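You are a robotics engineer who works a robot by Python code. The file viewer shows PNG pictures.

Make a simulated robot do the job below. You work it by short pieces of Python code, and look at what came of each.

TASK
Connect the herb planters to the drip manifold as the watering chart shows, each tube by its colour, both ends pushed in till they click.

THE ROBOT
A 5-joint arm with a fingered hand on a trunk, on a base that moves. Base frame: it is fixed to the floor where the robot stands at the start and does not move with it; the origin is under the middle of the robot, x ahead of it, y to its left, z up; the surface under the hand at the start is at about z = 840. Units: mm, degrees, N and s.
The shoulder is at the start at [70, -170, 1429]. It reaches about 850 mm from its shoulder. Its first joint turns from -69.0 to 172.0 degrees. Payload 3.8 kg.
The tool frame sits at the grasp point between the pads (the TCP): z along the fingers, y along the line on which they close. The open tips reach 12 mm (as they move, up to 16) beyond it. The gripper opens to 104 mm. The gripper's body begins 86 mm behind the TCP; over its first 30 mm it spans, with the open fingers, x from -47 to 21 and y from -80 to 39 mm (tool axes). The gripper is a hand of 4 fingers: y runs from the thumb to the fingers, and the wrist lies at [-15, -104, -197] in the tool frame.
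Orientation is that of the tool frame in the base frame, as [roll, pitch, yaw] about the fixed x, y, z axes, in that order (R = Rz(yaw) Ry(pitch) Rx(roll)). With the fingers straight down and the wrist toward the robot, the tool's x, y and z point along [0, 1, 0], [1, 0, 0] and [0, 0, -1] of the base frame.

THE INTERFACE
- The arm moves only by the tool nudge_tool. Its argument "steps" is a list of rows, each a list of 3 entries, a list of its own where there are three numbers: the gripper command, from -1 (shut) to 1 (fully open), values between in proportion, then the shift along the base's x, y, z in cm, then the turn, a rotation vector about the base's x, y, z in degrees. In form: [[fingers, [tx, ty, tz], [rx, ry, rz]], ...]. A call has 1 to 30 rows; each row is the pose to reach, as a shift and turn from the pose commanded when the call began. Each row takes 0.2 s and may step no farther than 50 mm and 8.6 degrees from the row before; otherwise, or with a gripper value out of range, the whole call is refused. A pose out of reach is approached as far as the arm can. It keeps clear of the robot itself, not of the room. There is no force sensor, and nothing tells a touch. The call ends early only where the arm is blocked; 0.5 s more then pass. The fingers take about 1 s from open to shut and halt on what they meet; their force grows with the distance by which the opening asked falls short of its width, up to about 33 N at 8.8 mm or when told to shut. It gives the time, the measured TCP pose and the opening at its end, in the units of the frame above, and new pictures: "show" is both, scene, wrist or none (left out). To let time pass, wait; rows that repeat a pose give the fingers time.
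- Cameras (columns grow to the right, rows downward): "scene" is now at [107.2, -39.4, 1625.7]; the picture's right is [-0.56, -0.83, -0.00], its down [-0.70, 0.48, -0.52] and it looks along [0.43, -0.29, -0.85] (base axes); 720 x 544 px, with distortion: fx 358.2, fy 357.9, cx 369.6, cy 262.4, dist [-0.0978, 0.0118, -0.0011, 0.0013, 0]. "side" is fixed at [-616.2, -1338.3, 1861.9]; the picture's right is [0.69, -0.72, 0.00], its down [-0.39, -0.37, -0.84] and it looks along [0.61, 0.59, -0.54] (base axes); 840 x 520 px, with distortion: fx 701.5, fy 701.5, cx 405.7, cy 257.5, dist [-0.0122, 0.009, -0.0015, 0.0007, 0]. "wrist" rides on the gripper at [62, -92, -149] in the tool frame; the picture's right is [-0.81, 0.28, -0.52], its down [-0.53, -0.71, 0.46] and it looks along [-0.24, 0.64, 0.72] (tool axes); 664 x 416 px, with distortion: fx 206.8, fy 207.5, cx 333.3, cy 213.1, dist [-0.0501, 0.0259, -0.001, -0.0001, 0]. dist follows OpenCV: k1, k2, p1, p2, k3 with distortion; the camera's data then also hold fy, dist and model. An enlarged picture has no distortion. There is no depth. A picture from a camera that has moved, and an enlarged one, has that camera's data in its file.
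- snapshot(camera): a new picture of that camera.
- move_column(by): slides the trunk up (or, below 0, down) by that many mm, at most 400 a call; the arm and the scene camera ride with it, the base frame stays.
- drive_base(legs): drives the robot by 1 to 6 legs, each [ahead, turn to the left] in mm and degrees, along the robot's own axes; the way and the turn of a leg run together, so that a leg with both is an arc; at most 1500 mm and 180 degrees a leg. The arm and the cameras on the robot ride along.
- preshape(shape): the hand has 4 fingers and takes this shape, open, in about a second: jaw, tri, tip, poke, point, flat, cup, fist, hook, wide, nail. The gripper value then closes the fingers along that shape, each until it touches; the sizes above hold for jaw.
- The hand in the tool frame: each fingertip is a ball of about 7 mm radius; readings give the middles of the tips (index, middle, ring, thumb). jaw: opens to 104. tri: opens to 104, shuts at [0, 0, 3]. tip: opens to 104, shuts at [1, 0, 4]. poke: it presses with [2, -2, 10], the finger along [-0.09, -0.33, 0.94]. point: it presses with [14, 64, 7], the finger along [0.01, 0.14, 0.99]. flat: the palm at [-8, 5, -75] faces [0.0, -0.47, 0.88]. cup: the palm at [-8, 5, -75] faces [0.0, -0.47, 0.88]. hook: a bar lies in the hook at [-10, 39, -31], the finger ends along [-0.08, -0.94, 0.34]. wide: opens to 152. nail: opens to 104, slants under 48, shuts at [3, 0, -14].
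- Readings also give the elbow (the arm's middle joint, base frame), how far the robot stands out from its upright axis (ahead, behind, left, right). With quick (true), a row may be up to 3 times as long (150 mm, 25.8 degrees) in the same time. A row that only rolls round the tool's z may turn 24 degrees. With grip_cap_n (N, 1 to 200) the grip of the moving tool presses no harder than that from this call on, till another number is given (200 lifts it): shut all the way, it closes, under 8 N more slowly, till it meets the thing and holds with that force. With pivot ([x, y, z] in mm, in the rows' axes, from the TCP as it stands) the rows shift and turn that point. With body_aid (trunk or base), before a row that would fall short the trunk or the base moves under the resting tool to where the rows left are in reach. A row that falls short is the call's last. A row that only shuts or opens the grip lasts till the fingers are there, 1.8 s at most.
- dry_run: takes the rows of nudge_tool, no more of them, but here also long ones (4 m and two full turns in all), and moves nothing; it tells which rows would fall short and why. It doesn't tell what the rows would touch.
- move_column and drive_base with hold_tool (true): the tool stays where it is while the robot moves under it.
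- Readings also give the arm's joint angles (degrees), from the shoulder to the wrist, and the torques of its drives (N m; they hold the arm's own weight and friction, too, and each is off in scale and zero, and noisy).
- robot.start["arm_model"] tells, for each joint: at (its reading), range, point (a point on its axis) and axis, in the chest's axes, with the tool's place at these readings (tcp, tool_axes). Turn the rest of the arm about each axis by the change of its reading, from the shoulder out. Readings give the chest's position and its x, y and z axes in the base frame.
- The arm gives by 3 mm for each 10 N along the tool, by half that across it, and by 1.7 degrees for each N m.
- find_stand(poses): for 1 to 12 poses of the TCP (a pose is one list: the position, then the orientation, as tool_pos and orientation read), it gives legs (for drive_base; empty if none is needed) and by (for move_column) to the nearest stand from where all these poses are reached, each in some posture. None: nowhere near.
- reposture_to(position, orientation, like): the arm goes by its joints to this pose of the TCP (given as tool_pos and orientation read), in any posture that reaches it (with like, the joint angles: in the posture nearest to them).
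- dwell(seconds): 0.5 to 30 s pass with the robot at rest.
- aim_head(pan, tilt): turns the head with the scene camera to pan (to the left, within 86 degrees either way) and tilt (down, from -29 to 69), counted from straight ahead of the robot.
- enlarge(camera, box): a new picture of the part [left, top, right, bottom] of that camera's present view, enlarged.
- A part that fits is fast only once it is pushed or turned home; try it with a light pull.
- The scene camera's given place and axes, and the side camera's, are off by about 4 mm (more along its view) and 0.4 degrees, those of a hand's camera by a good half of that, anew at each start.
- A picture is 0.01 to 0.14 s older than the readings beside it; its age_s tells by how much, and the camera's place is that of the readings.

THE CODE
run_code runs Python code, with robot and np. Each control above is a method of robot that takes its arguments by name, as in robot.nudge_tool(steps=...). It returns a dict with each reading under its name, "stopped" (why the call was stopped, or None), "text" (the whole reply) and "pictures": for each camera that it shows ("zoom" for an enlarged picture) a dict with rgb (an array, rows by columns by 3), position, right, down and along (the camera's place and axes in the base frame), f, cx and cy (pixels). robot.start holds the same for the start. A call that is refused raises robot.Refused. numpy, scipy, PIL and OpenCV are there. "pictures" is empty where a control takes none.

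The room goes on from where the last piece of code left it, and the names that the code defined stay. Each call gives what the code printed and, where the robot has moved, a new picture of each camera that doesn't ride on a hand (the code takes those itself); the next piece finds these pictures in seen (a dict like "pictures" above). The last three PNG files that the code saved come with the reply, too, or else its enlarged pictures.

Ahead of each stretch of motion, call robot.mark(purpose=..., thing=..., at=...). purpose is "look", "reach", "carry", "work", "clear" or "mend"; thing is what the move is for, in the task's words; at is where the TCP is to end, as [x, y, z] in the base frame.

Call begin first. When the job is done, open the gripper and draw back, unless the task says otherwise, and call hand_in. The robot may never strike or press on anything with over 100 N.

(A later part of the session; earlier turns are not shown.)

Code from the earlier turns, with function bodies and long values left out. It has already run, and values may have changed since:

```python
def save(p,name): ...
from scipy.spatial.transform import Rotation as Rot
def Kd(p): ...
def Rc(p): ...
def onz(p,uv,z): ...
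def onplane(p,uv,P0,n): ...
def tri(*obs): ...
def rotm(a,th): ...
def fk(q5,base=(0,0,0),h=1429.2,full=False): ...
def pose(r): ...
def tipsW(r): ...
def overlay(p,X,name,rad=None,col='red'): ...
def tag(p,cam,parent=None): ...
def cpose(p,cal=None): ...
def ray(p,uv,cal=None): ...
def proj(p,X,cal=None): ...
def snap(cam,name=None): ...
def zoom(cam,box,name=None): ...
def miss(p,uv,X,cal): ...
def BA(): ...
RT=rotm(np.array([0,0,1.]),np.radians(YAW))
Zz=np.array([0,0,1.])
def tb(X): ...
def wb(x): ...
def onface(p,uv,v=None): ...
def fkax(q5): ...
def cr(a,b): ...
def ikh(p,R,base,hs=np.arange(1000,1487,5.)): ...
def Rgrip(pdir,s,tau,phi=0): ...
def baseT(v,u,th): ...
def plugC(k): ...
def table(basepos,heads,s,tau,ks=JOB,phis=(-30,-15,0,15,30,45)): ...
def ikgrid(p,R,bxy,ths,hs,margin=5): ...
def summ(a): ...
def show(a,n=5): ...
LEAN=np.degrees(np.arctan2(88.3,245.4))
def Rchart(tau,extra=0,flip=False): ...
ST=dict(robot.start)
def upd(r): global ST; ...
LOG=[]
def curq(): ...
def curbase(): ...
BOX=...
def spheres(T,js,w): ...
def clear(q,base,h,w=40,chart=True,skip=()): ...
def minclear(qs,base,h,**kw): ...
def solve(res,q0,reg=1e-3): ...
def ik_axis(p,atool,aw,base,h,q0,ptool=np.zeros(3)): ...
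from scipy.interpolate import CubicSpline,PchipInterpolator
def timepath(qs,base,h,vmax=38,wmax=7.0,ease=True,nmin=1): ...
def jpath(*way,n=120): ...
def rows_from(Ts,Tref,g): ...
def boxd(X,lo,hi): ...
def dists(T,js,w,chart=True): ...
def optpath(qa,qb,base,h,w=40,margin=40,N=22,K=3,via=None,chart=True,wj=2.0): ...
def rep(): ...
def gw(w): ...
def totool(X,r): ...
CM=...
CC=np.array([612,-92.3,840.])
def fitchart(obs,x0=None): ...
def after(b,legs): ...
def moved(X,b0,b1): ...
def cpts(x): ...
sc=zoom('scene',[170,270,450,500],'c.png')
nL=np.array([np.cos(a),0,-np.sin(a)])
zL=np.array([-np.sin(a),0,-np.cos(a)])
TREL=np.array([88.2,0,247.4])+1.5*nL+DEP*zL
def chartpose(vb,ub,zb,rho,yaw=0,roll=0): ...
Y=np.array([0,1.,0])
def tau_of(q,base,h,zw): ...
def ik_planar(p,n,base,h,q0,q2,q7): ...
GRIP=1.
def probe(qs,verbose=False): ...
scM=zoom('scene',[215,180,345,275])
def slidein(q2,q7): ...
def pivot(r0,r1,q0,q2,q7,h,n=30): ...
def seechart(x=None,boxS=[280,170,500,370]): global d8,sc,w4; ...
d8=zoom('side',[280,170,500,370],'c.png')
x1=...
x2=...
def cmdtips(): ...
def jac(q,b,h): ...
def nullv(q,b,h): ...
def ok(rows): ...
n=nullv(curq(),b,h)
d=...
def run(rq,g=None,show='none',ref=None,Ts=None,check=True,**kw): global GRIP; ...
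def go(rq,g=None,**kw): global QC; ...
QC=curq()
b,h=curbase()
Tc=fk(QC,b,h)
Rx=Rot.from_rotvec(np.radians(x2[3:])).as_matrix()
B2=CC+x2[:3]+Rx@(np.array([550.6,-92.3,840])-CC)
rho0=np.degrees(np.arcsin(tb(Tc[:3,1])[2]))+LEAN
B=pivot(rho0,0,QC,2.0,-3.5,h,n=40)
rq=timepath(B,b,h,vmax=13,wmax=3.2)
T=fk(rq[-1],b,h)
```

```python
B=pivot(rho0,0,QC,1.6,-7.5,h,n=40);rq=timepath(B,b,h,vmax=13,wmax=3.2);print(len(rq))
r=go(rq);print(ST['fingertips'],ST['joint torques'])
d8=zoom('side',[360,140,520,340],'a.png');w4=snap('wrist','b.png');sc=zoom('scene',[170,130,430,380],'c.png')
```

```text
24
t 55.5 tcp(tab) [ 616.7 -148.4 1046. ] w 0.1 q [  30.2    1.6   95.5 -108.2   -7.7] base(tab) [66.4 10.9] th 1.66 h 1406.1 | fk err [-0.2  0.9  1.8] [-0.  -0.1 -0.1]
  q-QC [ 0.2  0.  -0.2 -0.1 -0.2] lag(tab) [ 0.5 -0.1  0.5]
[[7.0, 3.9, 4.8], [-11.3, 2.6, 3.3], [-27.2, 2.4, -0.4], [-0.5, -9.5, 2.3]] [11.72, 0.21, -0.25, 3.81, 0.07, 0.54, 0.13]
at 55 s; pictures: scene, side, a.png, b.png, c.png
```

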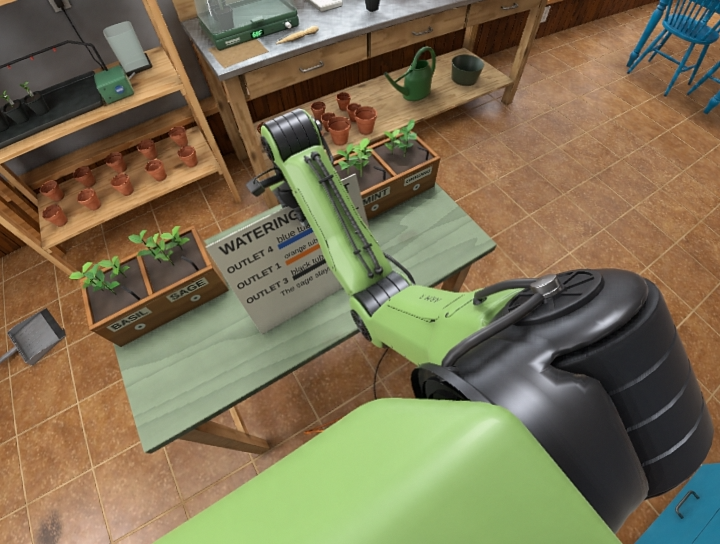

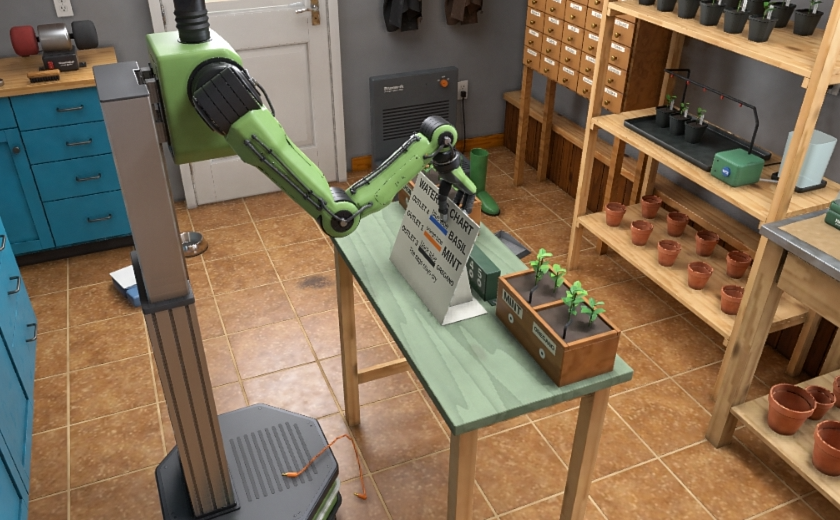

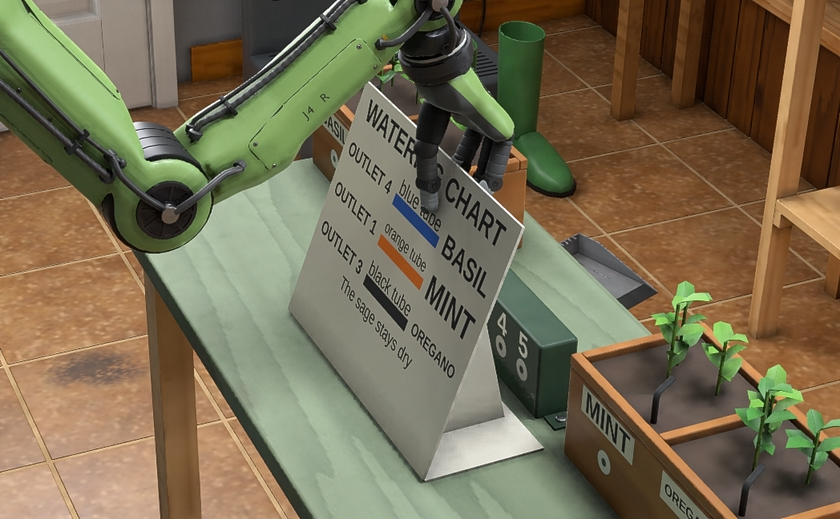

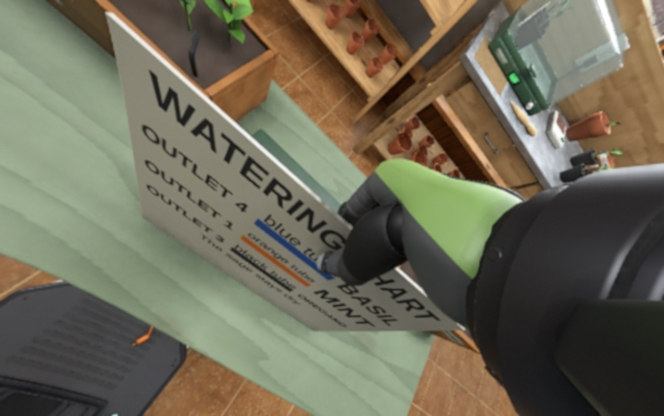

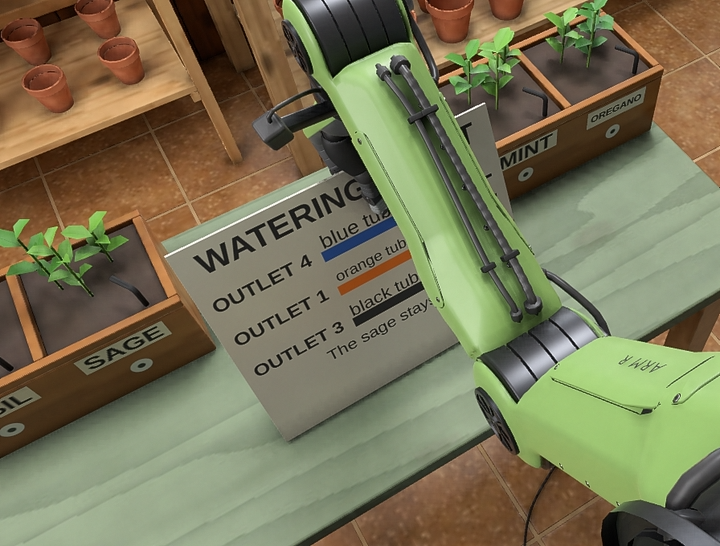

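```python
x3=fitchart([('TL',d8,(369,82)),('TR',d8,(523,225)),('BL',d8,(289,311)),('BR',d8,(424,479)),('KR',d8,(543,446)),('TL',sc,(164,256)),('TR',sc,(485,103)),('BL',sc,(288,441)),('TL',w4,(106,13)),('BL',w4,(144,216)),('BR',w4,(313,330))],np.zeros(6))
b,h=curbase();Tc=fk(QC,b,h);Rx=Rot.from_rotvec(np.radians(x3[3:])).as_matrix()
print('n in tool',(Tc[:3,:3].T@wb(Rx@nL)).round(3).tolist(),'z in tool',(Tc[:3,:3].T@wb(Rx@zL)).round(3).tolist())
B3=CC+x3[:3]+Rx@(np.array([550.6,-92.3,840])-CC);print('foot',B3,'tcp in chart',Rx.T@(tb(Tc[:3,3])-B3))
```

```text
shift [-10.4 -34.    0.6] rot(v,u,z) [-0.2 -0.1  1.2] rms 2.09
  TL [ 625.    34.8 1087.5]
  TR [ 631.2 -284.6 1088.6]
  BL [536.9  32.2 842.1]
  BR [ 543.6 -287.6  843.1]
  KR [ 666.9 -284.9  843.5]
  KL [660.2  34.8 842.5]
n in tool [-0.091, 0.996, 0.009] z in tool [0.097, -0.0, 0.995]
foot [ 540.2 -127.6  840.6] tcp in chart [ 75.2 -22.2 206.6]
at 55 s; pictures: none, as the robot has not moved
```

```python
for k,uv in {'BL':(50,289),'FL':(86,359),'BR':(583,49),'FR':(624,107)}.items():print(k,tb(onz(scM,uv,922)))
print('man top',tb(tri((scM,(86,359)),(d8,(0,0)))[0])*0)
# chart frame (origin: middle of front foot edge, table axes when upright) in the tool frame
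TCH=np.eye(4);TCH[:3,:3]=RT@Rx;TCH[:3,3]=wb(B3);REL=np.linalg.inv(Tc)@TCH
CL={k:np.array(v)-[550.6,-92.3,840] for k,v in CM.items()}
for k in ('BL','BR','KL','KR'):CL[k][2]=0
def chart_of(q,b,h):
    M=fk(q,b,h)@REL;Rm=RT.T@M[:3,:3];return tb(M[:3,3]),Rm
def ik_chart(foot,rho,yaw,b,h,q0,wu=.3):
    Rw=rotm(Zz,np.radians(yaw))@rotm(Y,np.radians(-rho))
    def res(q):
        p,Rm=chart_of(q,b,h);e=np.degrees(Rot.from_matrix(Rm@Rw.T).as_rotvec());d=p-foot
        return np.r_[d[0],wu*d[1],d[2],1.5*e[0],4*e[1],4*e[2]]
    return solve(res,q0)
def cgap(q,b,h):
    p,Rm=chart_of(q,b,h)
    g=np.array([[x,y,0] for x in np.linspace(0,124,12) for y in np.linspace(-160,160,17)]+[[88*t,y,247*t] for t in np.linspace(0,.6,8) for y in (-160,160)])@Rm.T+p
    return {k:round(float(boxd(g,*BOX[k]).min()),1) for k in ('man','plL','plR','table')}
BOX.pop('fallen',None);BOX.pop('fallen2',None)
hU=1484.
def carry(q0,pts,b,h,n=50):
    pts=np.array(pts,float);d=np.r_[0,np.cumsum(np.linalg.norm(np.diff(pts[:,:3],axis=0),axis=1))];f=PchipInterpolator(d,pts);qs=[np.array(q0)]
    for s in np.linspace(0,d[-1],n)[1:]:
        w=f(s);q,e=ik_chart(w[:3],w[3],w[4],b,h,qs[-1]);qs.append(q)
    return np.array(qs)
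p0,R0_=chart_of(QC,b,hU);print(p0)
way=carry(QC,[[*p0,0,1.2],[545,-127,942,0,0.8],[570,-126,952,0.5,0.3],[650,-123,951,2.5,0],[734,-121,946,5,0]],b,hU)
for q in way[::5].tolist()+[way[-1]]:
    p,Rm=chart_of(np.array(q),b,hU);print(np.array(q),p,np.degrees(Rot.from_matrix(Rm).as_rotvec()),cgap(np.array(q),b,hU))
print(cgap(way[-1],b,hU-100))
```

```text
BL [721.8  -4.5 922. ]
FL [682.5  -4.2 922. ]
BR [ 720.6 -240.2  922. ]
FR [ 682.7 -238.9  922. ]
man top [ 0. -0.  0.]
[ 540.2 -127.6  918.5]
[  30.     1.6   95.7 -108.1   -7.5] [ 540.2 -127.6  918.5] [-0.2 -0.1  1.2] {'man': 15.7, 'plL': 27.8, 'plR': 17.1, 'table': 78.0}
[  32.6    1.7   96.2 -111.3   -7.2] [ 544.3 -126.9  940.8] [-0.1  0.   0.8] {'man': 20.1, 'plL': 24.1, 'plR': 14.5, 'table': 100.5}
[  35.8    1.7   92.7 -110.6   -6.9] [ 562.5 -126.3  951. ] [-0.  -0.3  0.4] {'man': 26.8, 'plL': 18.4, 'plR': 8.6, 'table': 111.0}
[  38.5    1.7   87.6 -107.8   -6.7] [ 584.5 -125.6  952. ] [ 0.1 -0.8  0.2] {'man': 28.3, 'plL': 18.1, 'plR': 8.8, 'table': 111.7}
[  41.3    1.7   82.2 -104.6   -6.6] [ 606.4 -124.9  951.7] [ 0.2 -1.4  0.1] {'man': 28.3, 'plL': 17.7, 'plR': 9.3, 'table': 111.2}
[  44.2    1.7   76.4 -101.2   -6.6] [ 628.6 -124.2  951.4] [ 0.3 -1.9  0. ] {'man': 27.8, 'plL': 17.1, 'plR': 9.8, 'table': 110.6}
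[ 47.3   1.6  70.3 -97.5  -6.6] [ 650.7 -123.6  951. ] [ 0.4 -2.5  0. ] {'man': 26.8, 'plL': 16.6, 'plR': 10.4, 'table': 109.9}
[ 50.5   1.6  63.5 -93.4  -6.6] [ 672.6 -123.1  950.2] [ 0.5 -3.1 -0. ] {'man': 25.0, 'plL': 16.1, 'plR': 10.9, 'table': 108.9}
[ 54.1   1.6  55.9 -88.7  -6.7] [ 694.6 -122.6  949. ] [ 0.5 -3.8 -0. ] {'man': 23.0, 'plL': 15.6, 'plR': 11.4, 'table': 107.5}
[ 58.3   1.6  46.9 -83.3  -6.7] [ 716.5 -122.2  947.4] [ 0.6 -4.4 -0. ] {'man': 21.2, 'plL': 15.2, 'plR': 11.8, 'table': 105.6}
[ 62.6   1.6  37.7 -77.8  -6.8] [ 734.  -121.9  946. ] [ 0.7 -5.  -0. ] {'man': 22.0, 'plL': 14.9, 'plR': 12.0, 'table': 104.0}
{'man': 9.9, 'plL': 14.9, 'plR': 10.7, 'table': 4.0}
at 55 s; pictures: none, as the robot has not moved
```

```python
robot.mark(purpose='carry',thing='watering chart',at=wb([790,-143,1052]).round().tolist())
r=upd(robot.move_column(by=78));rep();print(ST['fingertips'],ST['trunk travel left (down, up)'])
b,h=curbase()
def cpred(q): 
    M=fk(q,*curbase())@REL;return np.array([M[:3,:3]@(np.array(CM[k])-[550.6,-92.3,840])+M[:3,3] for k in CM])
d8=zoom('side',[360,115,520,315]);overlay(d8,cpred(QC),'a.png');w4=snap('wrist');overlay(w4,cpred(QC),'b.png');sc=zoom('scene',[170,130,430,380]);overlay(sc,cpred(QC),'c.png')
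```

```text
t 57.0 tcp(tab) [ 616.3 -148.7 1124.5] w 0.1 q [  30.2    1.7   95.7 -108.4   -7.7] base(tab) [67.5  9. ] th 1.66 h 1481.6 | fk err [-0.2 -1.9 -0.3] [ 0.   0.1 -0.1]
[[7.3, 6.0, 4.1], [-11.5, 3.4, 2.6], [-27.3, 0.9, -0.5], [-0.5, -9.5, 2.3]] [-937.0, 3.0]
at 57 s; pictures: scene, side, a.png, b.png, c.png
```

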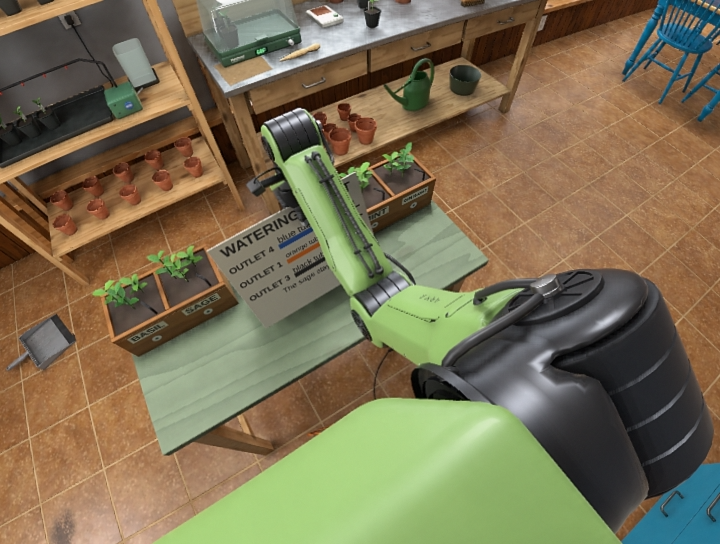

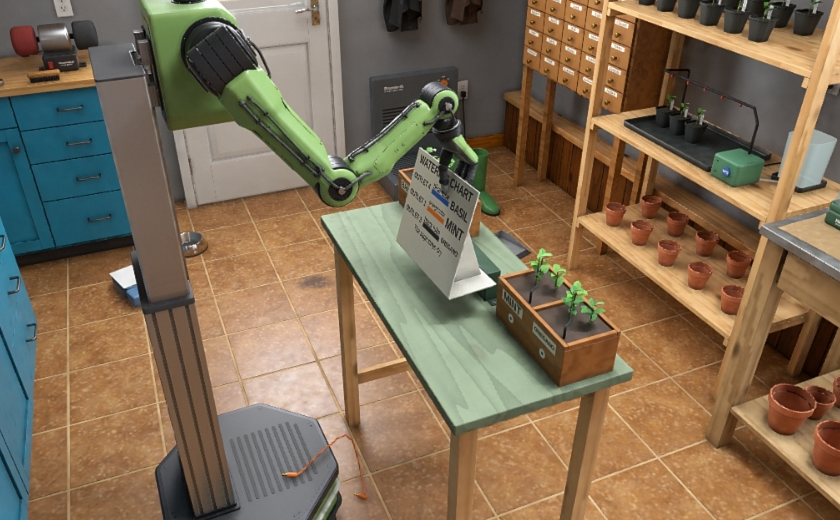

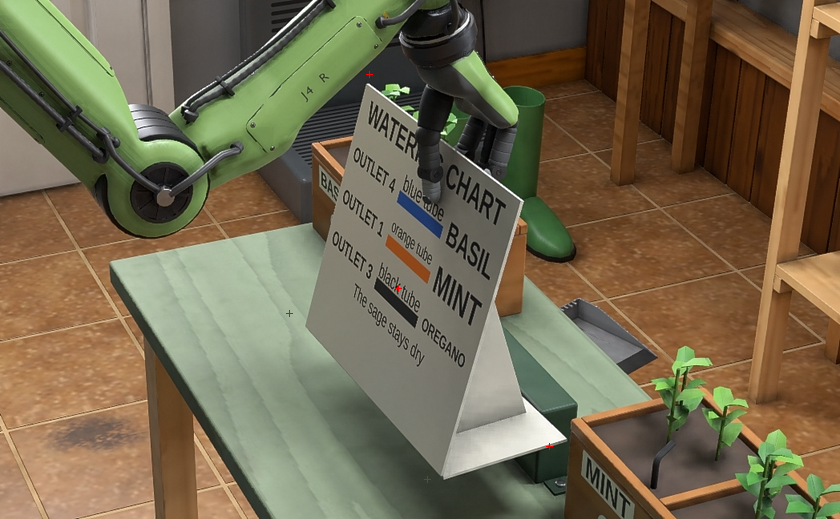

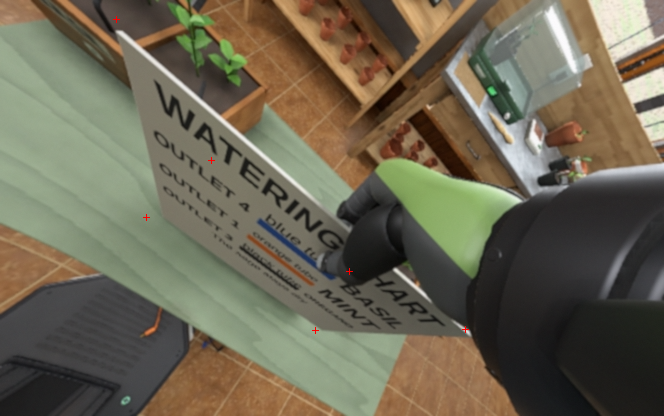

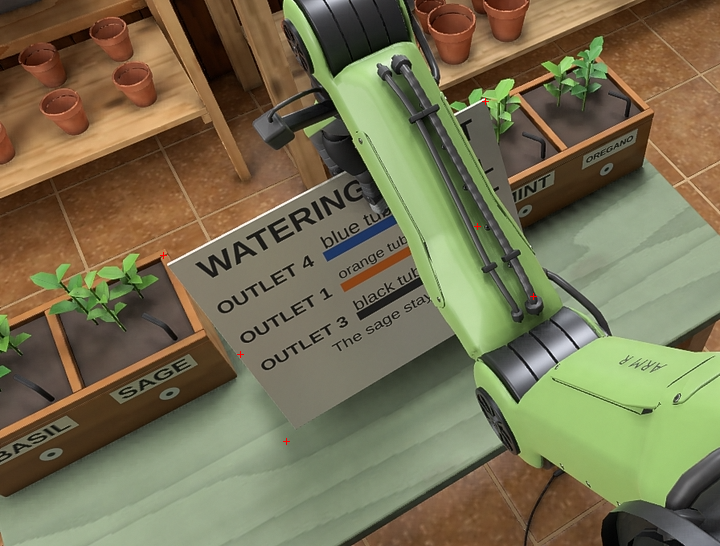

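```python
x4=fitchart([('TL',d8,(366,83)),('TR',d8,(523,201)),('BL',d8,(306,327)),('BR',d8,(444,476)),('KR',d8,(566,438)),('TL',sc,(168,264)),('TR',sc,(487,100)),('BL',sc,(298,426)),('TL',w4,(116,31)),('BL',w4,(162,219)),('BR',w4,(323,330))],x3)
def setrel(x):
    global REL
    b,h=curbase();Tc=fk(QC,b,h);Rx=Rot.from_rotvec(np.radians(x[3:])).as_matrix()
    Bx=CC+x[:3]+Rx@(np.array([550.6,-92.3,840])-CC);M=np.eye(4);M[:3,:3]=RT@Rx;M[:3,3]=wb(Bx);REL=np.linalg.inv(Tc)@M
    print('n in tool',(Tc[:3,:3].T@wb(Rx@nL)).round(3).tolist(),'z in tool',(Tc[:3,:3].T@wb(Rx@zL)).round(3).tolist(),'foot',Bx,'tcp in chart',Rx.T@(tb(Tc[:3,3])-Bx))
setrel(x4);print(cgap(QC,*curbase()))
d9=zoom('side',[455,255,525,310],'a.png')
```

```text
shift [  1.3 -48.8  77.6] rot(v,u,z) [-3.6 -3.5  0.7] rms 2.22
  TL [ 623.2   34.1 1155.7]
  TR [ 626.  -284.8 1175.6]
  BL [550.2  17.7 905.8]
  BR [ 553.6 -301.6  925.8]
  KR [ 676.7 -299.7  933.7]
  KL [673.3  19.4 913.7]
n in tool [-0.123, 0.991, -0.049] z in tool [0.038, 0.054, 0.998] foot [ 552.  -141.9  913.8] tcp in chart [ 77.4 -21.2 203.7]
{'man': 5.6, 'plL': 34.4, 'plR': 4.6, 'table': 63.8}
at 57 s; pictures: a.png
```

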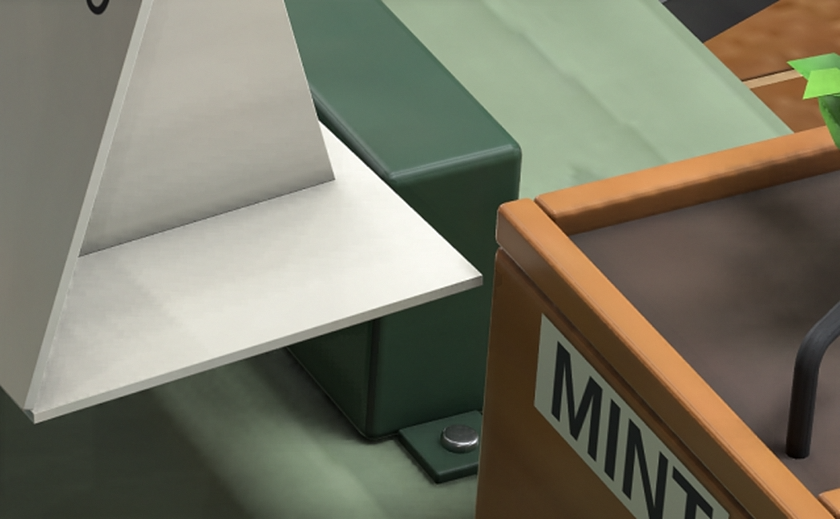

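```python
b,h=curbase();h=1484.
p0,R0_=chart_of(QC,b,h);print(p0)
way=carry(QC,[[*p0,3.5,0.7],[548,-124,938,3.5,0.3],[570,-121.5,953,3.8,0],[650,-121.5,956,5.5,0],[735,-121.5,949,8,0]],b,h)
for q in way[::4].tolist()+[way[-1]]:
    p,Rm=chart_of(np.array(q),b,h);print(np.array(q),p,np.degrees(Rot.from_matrix(Rm).as_rotvec()),cgap(np.array(q),b,h))
print(cgap(way[-1],b,h-100))
rq=timepath(way,b,h,vmax=10,wmax=2);print(len(rq),probe(rq))
```

```text
[ 552.  -141.9  916.2]
[  30.     1.6   95.7 -108.1   -7.5] [ 552.  -141.9  916.2] [-3.6 -3.5  0.7] {'man': 6.0, 'plL': 34.4, 'plR': 4.6, 'table': 66.2}
[  30.8    0.3   97.6 -110.9   -6.6] [ 548.2 -123.8  930.7] [-2.2 -3.5  0.5] {'man': 13.9, 'plL': 19.3, 'plR': 14.5, 'table': 84.6}
[  32.2    0.    97.9 -112.5   -6.2] [ 550.9 -119.4  943.3] [-1.8 -3.5  0.2] {'man': 23.6, 'plL': 14.2, 'plR': 16.8, 'table': 98.1}
[  35.4    0.    94.3 -111.8   -6. ] [ 568.9 -118.2  952.9] [-1.8 -3.8  0. ] {'man': 31.8, 'plL': 11.2, 'plR': 19.0, 'table': 107.9}
[  37.6    0.1   90.3 -109.8   -6.1] [ 585.6 -118.3  954.2] [-1.8 -4.1  0. ] {'man': 32.7, 'plL': 11.3, 'plR': 19.7, 'table': 109.2}
[  40.     0.1   85.9 -107.4   -6.1] [ 603.5 -118.3  955.1] [-1.8 -4.4  0. ] {'man': 32.6, 'plL': 11.3, 'plR': 19.5, 'table': 110.0}
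[  42.4    0.1   81.2 -104.7   -6.1] [ 622.1 -118.4  955.7] [-1.9 -4.8  0. ] {'man': 32.0, 'plL': 11.4, 'plR': 19.4, 'table': 110.5}
[  45.     0.2   76.3 -101.9   -6.2] [ 640.7 -118.5  956. ] [-1.9 -5.3  0. ] {'man': 31.3, 'plL': 11.4, 'plR': 18.8, 'table': 110.7}
[ 47.5   0.2  71.1 -98.8  -6.2] [ 658.7 -118.5  955.9] [-1.9 -5.7  0. ] {'man': 29.4, 'plL': 11.5, 'plR': 17.8, 'table': 110.6}
[ 50.1   0.2  65.7 -95.5  -6.3] [ 676.7 -118.6  955.2] [-1.9 -6.2  0.1] {'man': 26.9, 'plL': 11.6, 'plR': 16.9, 'table': 109.9}
[ 52.9   0.3  59.7 -91.8  -6.3] [ 694.6 -118.7  953.8] [-1.9 -6.7  0.1] {'man': 25.0, 'plL': 11.6, 'plR': 15.9, 'table': 108.5}
[ 56.    0.3  53.1 -87.7  -6.4] [ 712.6 -118.8  952. ] [-1.9 -7.3  0.1] {'man': 23.1, 'plL': 11.7, 'plR': 15.4, 'table': 106.6}
[ 59.5   0.3  45.3 -82.8  -6.4] [ 730.5 -118.9  949.6] [-1.9 -7.9  0.1] {'man': 21.8, 'plL': 11.8, 'plR': 15.2, 'table': 104.2}
[ 60.4   0.4  43.1 -81.5  -6.4] [ 735. -119.  949.] [-1.9 -8.   0.1] {'man': 23.0, 'plL': 11.8, 'plR': 15.1, 'table': 103.6}
{'man': 10.9, 'plL': 8.4, 'plR': 15.1, 'table': 3.6}
23 ok
at 57 s; pictures: scene, side
```

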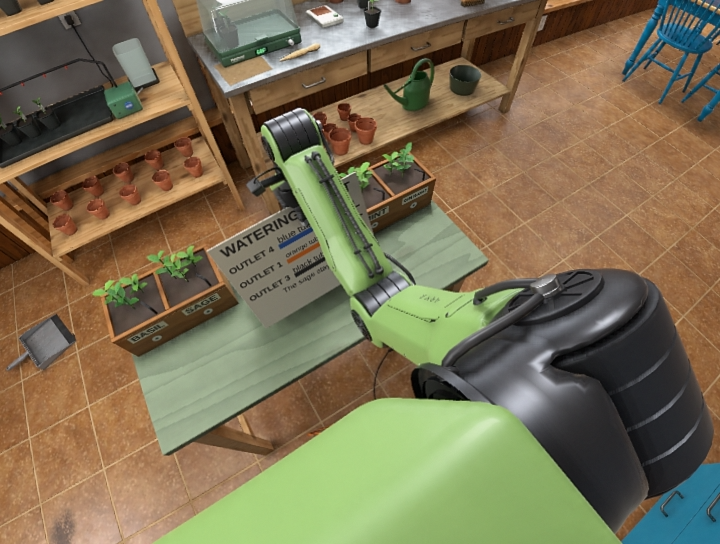

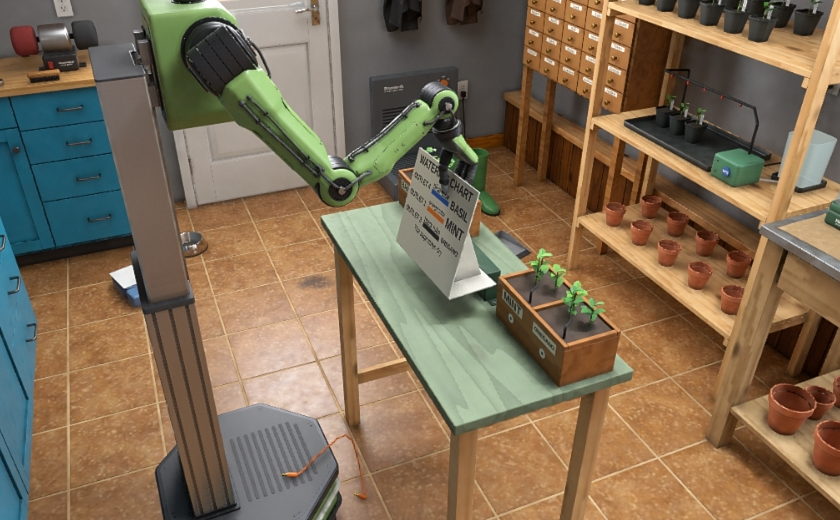

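```python
rq=timepath(way[:10],b,h,vmax=8,wmax=1.5);print(len(rq))
r=go(rq);print(ST['fingertips'])
d8=zoom('side',[370,100,530,300]);overlay(d8,cpred(QC),'a.png');w4=snap('wrist');overlay(w4,cpred(QC),'b.png');sc=zoom('scene',[170,110,430,360]);overlay(sc,cpred(QC),'c.png')
```

```text
7
t 58.6 tcp(tab) [ 618.3 -133.2 1154.1] w 0.1 q [  33.4    0.1   97.  -113.2   -6.3] base(tab) [67.5  9.1] th 1.66 h 1481.6 | fk err [ 0.  -1.   0.4] [0.1 0.1 0. ]
  q-QC [ 0.4  0.1 -0.2 -0.6 -0.1] lag(tab) [-0.5 -0.8  1.7]
[[6.6, 5.0, 4.1], [-11.5, 3.4, 2.6], [-26.9, -0.5, -1.2], [1.5, -9.2, 1.4]]
at 59 s; pictures: scene, side, a.png, b.png, c.png
```

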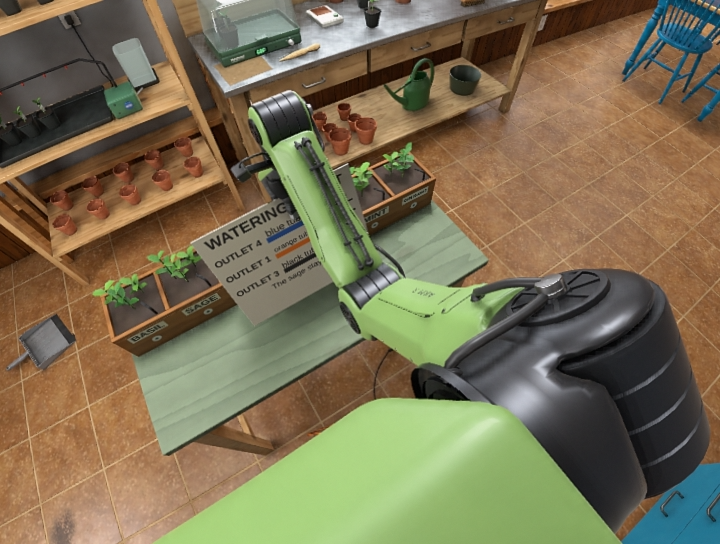

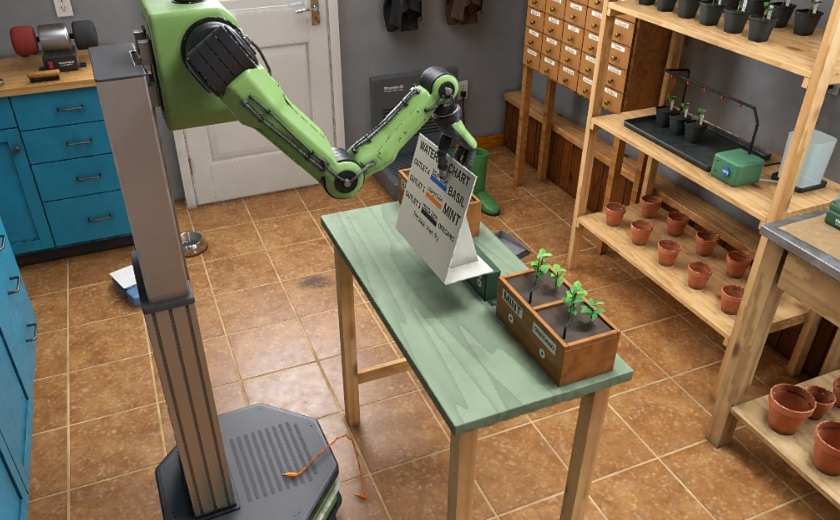

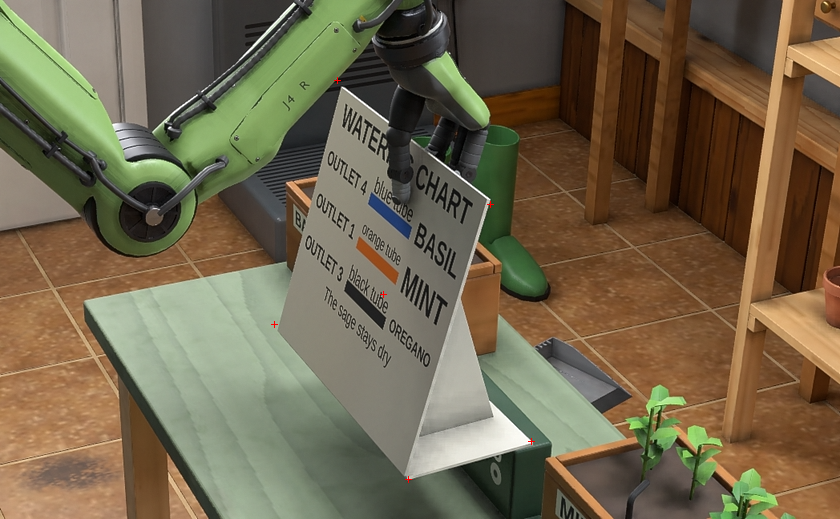

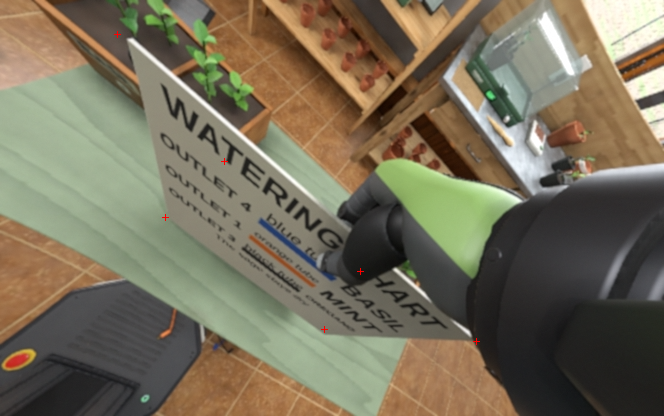

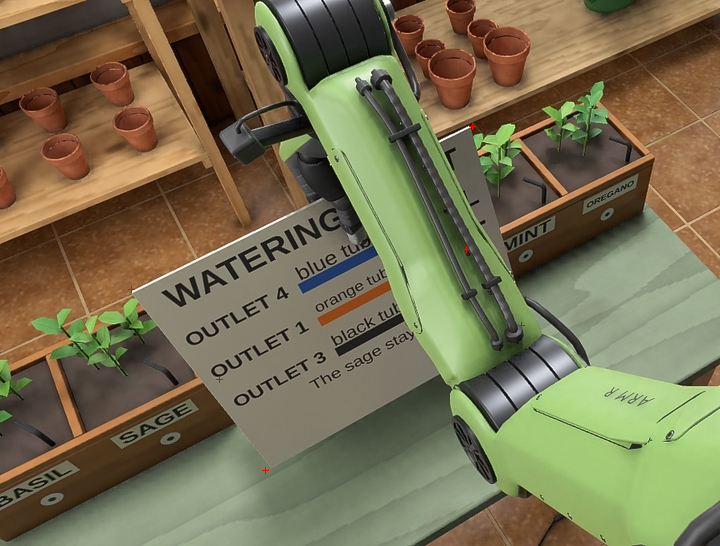

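```python
x5=fitchart([('TL',d8,(342,87)),('TR',d8,(489,199)),('BL',d8,(278,330)),('BR',d8,(408,474)),('KR',d8,(532,439)),('TL',sc,(134,291)),('TR',sc,(469,126)),('BL',sc,(268,469)),('TL',w4,(128,40)),('BL',w4,(170,219)),('BR',w4,(326,334))],x4)
setrel(x5);print(cgap(QC,*curbase()))
b,h=curbase()
p0,R0_=chart_of(QC,b,h);print(p0)
way=carry(QC,[[*p0,3.5,np.degrees(Rot.from_matrix(R0_).as_rotvec())[2]],[575,-122,953,3.8,0],[650,-122,956,5.5,0],[735,-122,949,8,0]],b,h)
for q in way[::5].tolist()+[way[-1]]:
    p,Rm=chart_of(np.array(q),b,h);print(np.array(q),p,np.degrees(Rot.from_matrix(Rm).as_rotvec()),cgap(np.array(q),b,h))
print(cgap(way[-1],b,h-100))
```

```text
shift [  3.5 -31.2 107.5] rot(v,u,z) [-3.7 -3.  -0.8] rms 1.99
  TL [ 631.9   51.9 1185.1]
  TR [ 626.5 -266.9 1205.8]
  BL [556.6  36.8 935.8]
  BR [ 551.7 -282.4  956.5]
  KR [ 674.9 -283.7  963.5]
  KL [679.7  35.4 942.7]
n in tool [-0.148, 0.988, -0.039] z in tool [0.012, 0.041, 0.999] foot [ 554.2 -122.7  944.2] tcp in chart [ 76.2 -23.2 203.7]
{'man': 18.1, 'plL': 17.6, 'plR': 13.5, 'table': 93.8}
[ 554.2 -122.7  944.2]
[  33.     0.    97.2 -112.6   -6.2] [ 554.2 -122.7  944.2] [-3.7 -3.  -0.8] {'man': 18.1, 'plL': 17.6, 'plR': 13.5, 'table': 93.8}
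[  35.5   -0.6   94.4 -111.6   -6.6] [ 571.3 -115.9  952.3] [-3.3 -3.8  0. ] {'man': 28.4, 'plL': 8.9, 'plR': 23.3, 'table': 103.1}
[  37.9   -0.6   90.2 -109.5   -6.7] [ 589.3 -116.   954.1] [-3.4 -4.1  0.1] {'man': 29.2, 'plL': 8.9, 'plR': 24.0, 'table': 104.7}
[  40.4   -0.5   85.7 -107.    -6.7] [ 607.9 -116.1  955.1] [-3.4 -4.5  0.1] {'man': 29.6, 'plL': 8.9, 'plR': 24.4, 'table': 105.6}
[  42.8   -0.5   81.  -104.3   -6.8] [ 626.8 -116.2  955.7] [-3.5 -4.9  0.1] {'man': 28.9, 'plL': 9.1, 'plR': 23.9, 'table': 106.0}
[  45.4   -0.4   76.  -101.4   -6.8] [ 645.7 -116.3  956. ] [-3.5 -5.4  0.1] {'man': 27.5, 'plL': 9.2, 'plR': 23.1, 'table': 106.2}
[ 47.9  -0.4  70.8 -98.2  -6.9] [ 664.3 -116.4  955.8] [-3.6 -5.9  0.1] {'man': 25.8, 'plL': 9.3, 'plR': 22.2, 'table': 105.8}
[ 50.6  -0.3  65.1 -94.7  -6.9] [ 682.9 -116.6  954.8] [-3.6 -6.4  0.1] {'man': 22.9, 'plL': 9.4, 'plR': 20.3, 'table': 104.7}
[ 53.5  -0.3  58.8 -90.8  -7. ] [ 701.5 -116.7  953.2] [-3.7 -7.   0.1] {'man': 21.2, 'plL': 9.5, 'plR': 19.5, 'table': 103.0}
[ 56.7  -0.2  51.8 -86.4  -7. ] [ 720.1 -116.9  951.1] [-3.7 -7.5  0.1] {'man': 19.0, 'plL': 9.6, 'plR': 18.6, 'table': 100.8}
[ 59.7  -0.2  45.2 -82.3  -7.1] [ 735.  -117.1  949. ] [-3.7 -8.   0.1] {'man': 20.3, 'plL': 9.9, 'plR': 17.8, 'table': 98.6}
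{'man': 10.7, 'plL': 3.3, 'plR': 17.3, 'table': -1.4}
at 59 s; pictures: none, as the robot has not moved
```

```python
way=carry(QC,[[*p0,3.0,-0.8],[575,-124,954,3.6,0],[650,-124,958,5.5,0],[735,-124,952,8,0]],b,h)
rq=timepath(way,b,h,vmax=13,wmax=2);print(len(rq))
r=go(rq);print(ST['fingertips'])
d8=zoom('side',[420,90,580,290]);overlay(d8,cpred(QC),'a.png');w4=snap('wrist');overlay(w4,cpred(QC),'b.png');sc=zoom('scene',[150,90,410,340]);overlay(sc,cpred(QC),'c.png')
```

```text
15
t 62.8 tcp(tab) [ 780.4 -127.1 1167. ] w 0.1 q [ 60.3  -0.1  44.9 -83.   -7.1] base(tab) [67.4  9. ] th 1.66 h 1481.6 | fk err [ 0.9 -1.2  0.1] [-0.   0.1  0. ]
  q-QC [ 0.5 -0.  -0.6 -0.3  0.1] lag(tab) [-0.2  0.2  1.7]
[[3.9, 5.3, 3.7], [-9.9, 2.9, 1.9], [-27.1, -1.1, -0.8], [1.8, -7.8, 1.5]]
at 63 s; pictures: scene, side, a.png, b.png, c.png
```

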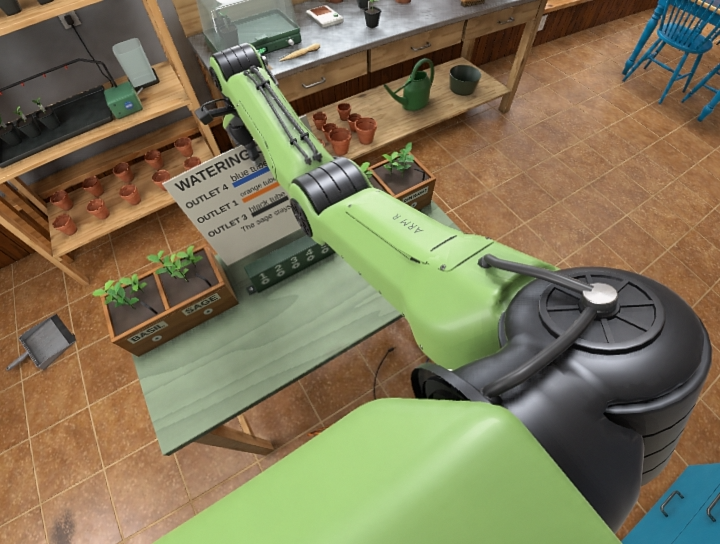

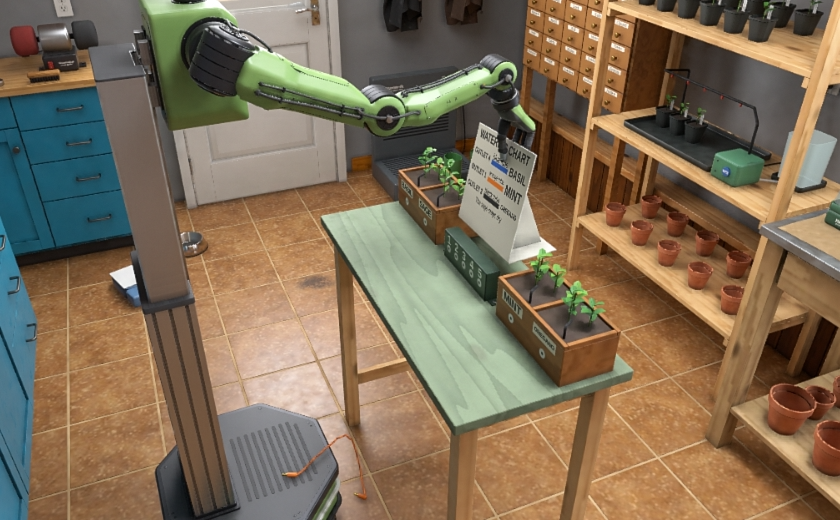

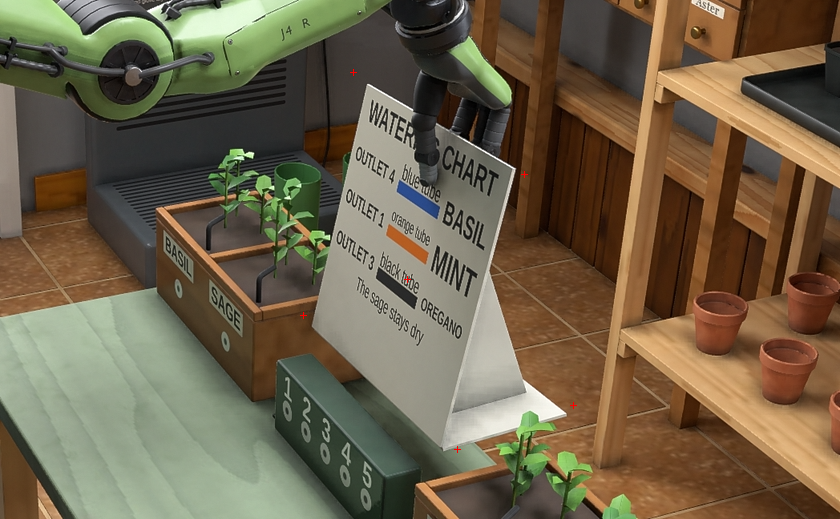

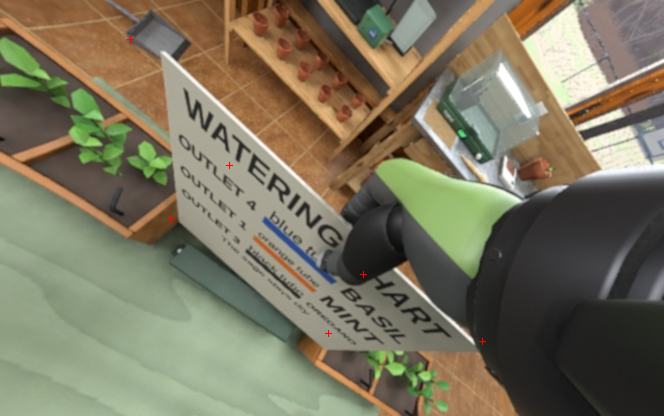

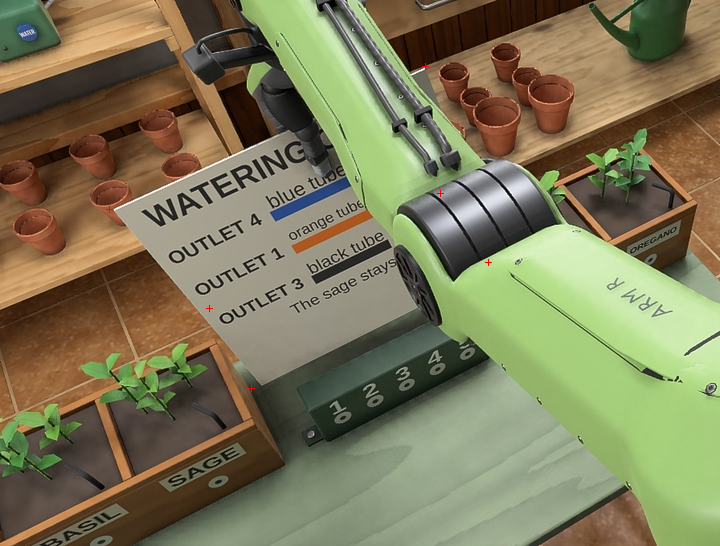

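```python
x6=fitchart([('TL',d8,(367,84)),('TR',d8,(514,168)),('BL',d8,(313,326)),('BR',d8,(443,447)),('KR',d8,(566,415)),('TL',sc,(114,209)),('TR',sc,(425,67)),('BL',sc,(254,388)),('TL',w4,(161,54)),('BR',w4,(330,350))],x5+[180,0,0,0,-4,0])
setrel(x6);print(cgap(QC,*curbase()))
b,h=curbase()
for u in (-116,-119,-122):
  for rho in (6,8):
    q,e=ik_chart(np.array([736,u,955]),rho,0.5,b,h,QC,wu=1.5);p,Rm=chart_of(q,b,h)
    print(q,p,np.degrees(Rot.from_matrix(Rm).as_rotvec()),[cgap(q,b,h-d) for d in (0,50,95)])
```

```text
shift [176.4 -39.1 118.7] rot(v,u,z) [-7.5 -5.8 -4.2] rms 3.13
  TL [ 804.3   58.  1185.3]
  TR [ 778.3 -257.9 1225.8]
  BL [740.   30.9 934. ]
  BR [ 714.5 -285.3  974.5]
  KR [ 836.9 -293.4  987.8]
  KL [862.4  22.8 947.2]
n in tool [-0.236, 0.972, 0.002] z in tool [-0.021, -0.008, 1.0] foot [ 727.5 -127.3  952.3] tcp in chart [ 76.5 -23.4 204.9]
{'man': 17.7, 'plL': 19.8, 'plR': 19.5, 'table': 92.0}
[ 63.3  -1.7  38.7 -79.6 -10.8] [ 735.8 -115.6  955. ] [-7.9 -6.1  0.6] [{'man': 18.4, 'plL': 7.1, 'plR': 29.8, 'table': 92.9}, {'man': 11.5, 'plL': 1.0, 'plR': 19.9, 'table': 42.9}, {'man': 11.5, 'plL': -5.0, 'plR': 19.9, 'table': -2.1}]
[ 58.7  -1.8  48.3 -82.6 -11.1] [ 735.9 -115.6  955. ] [-7.8 -8.   0.7] [{'man': 18.6, 'plL': 7.0, 'plR': 29.5, 'table': 93.2}, {'man': 11.5, 'plL': 1.0, 'plR': 19.9, 'table': 43.2}, {'man': 11.5, 'plL': -5.0, 'plR': 19.9, 'table': -1.8}]
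[ 63.3  -1.6  38.8 -79.6 -11. ] [ 735.8 -118.6  955. ] [-8.1 -6.   0.6] [{'man': 17.5, 'plL': 10.1, 'plR': 28.2, 'table': 92.5}, {'man': 11.5, 'plL': 3.9, 'plR': 17.0, 'table': 42.5}, {'man': 11.5, 'plL': -2.3, 'plR': 17.0, 'table': -2.5}]
[ 58.7  -1.6  48.3 -82.7 -11.3] [ 735.9 -118.6  955. ] [-8.  -8.   0.7] [{'man': 17.7, 'plL': 10.0, 'plR': 28.0, 'table': 92.8}, {'man': 11.6, 'plL': 3.9, 'plR': 17.0, 'table': 42.8}, {'man': 11.6, 'plL': -2.3, 'plR': 17.0, 'table': -2.2}]
[ 63.3  -1.4  38.8 -79.6 -11.1] [ 735.9 -121.6  955. ] [-8.2 -6.   0.6] [{'man': 17.2, 'plL': 13.1, 'plR': 26.9, 'table': 92.1}, {'man': 11.4, 'plL': 6.8, 'plR': 14.1, 'table': 42.1}, {'man': 11.4, 'plL': 0.5, 'plR': 14.1, 'table': -2.9}]
[ 58.7  -1.4  48.4 -82.7 -11.5] [ 735.9 -121.6  955. ] [-8.1 -8.   0.7] [{'man': 17.3, 'plL': 13.0, 'plR': 26.7, 'table': 92.3}, {'man': 11.5, 'plL': 6.8, 'plR': 14.1, 'table': 42.3}, {'man': 11.5, 'plL': 0.5, 'plR': 14.1, 'table': -2.7}]
at 63 s; pictures: none, as the robot has not moved
```

```python
q,e=ik_chart(np.array([737,-126,953]),7,0.8,b,h,QC,wu=1.5);print(q,[cgap(q,b,h-d) for d in (0,50,88)])
rq=timepath(jpath(QC,q),b,h,vmax=5,wmax=1.8);print(len(rq))
r=go(rq)
r=upd(robot.move_column(by=-84));rep();print(ST['fingertips'])
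d8=zoom('side',[420,115,580,315]);overlay(d8,cpred(QC),'a.png');w4=snap('wrist');overlay(w4,cpred(QC),'b.png');sc=zoom('scene',[150,90,410,340]);overlay(sc,cpred(QC),'c.png')
```

```text
[ 61.2  -1.2  42.9 -80.7 -11.8] [{'man': 15.7, 'plL': 17.0, 'plR': 23.9, 'table': 89.4}, {'man': 11.9, 'plL': 10.5, 'plR': 10.2, 'table': 39.4}, {'man': 11.9, 'plL': 3.9, 'plR': 10.2, 'table': 1.4}]
5
t 64.3 tcp(tab) [ 786.3 -115.2 1169.4] w 0.1 q [ 61.7  -1.3  42.5 -81.1 -11.7] base(tab) [67.   8.9] th 1.65 h 1481.7 | fk err [ 1.  -1.1  1.2] [ 0.  -0.   0.1]
  q-QC [ 0.5 -0.1 -0.4 -0.4  0.1] lag(tab) [0.1 1.3 3.6]
t 65.8 tcp(tab) [ 790.  -114.5 1114.3] w 0.1 q [ 63.7  -1.3  42.2 -81.7 -11.4] base(tab) [60.1 10.7] th 1.64 h 1400.7 | fk err [-1.5  1.4 -4.3] [ 0.2  0.4 -0. ]
[[1.8, 0.3, 3.3], [-11.0, 1.1, 1.0], [-27.4, 0.1, -1.4], [-1.3, -12.3, 2.6]]
at 66 s; pictures: scene, side, a.png, b.png, c.png
```

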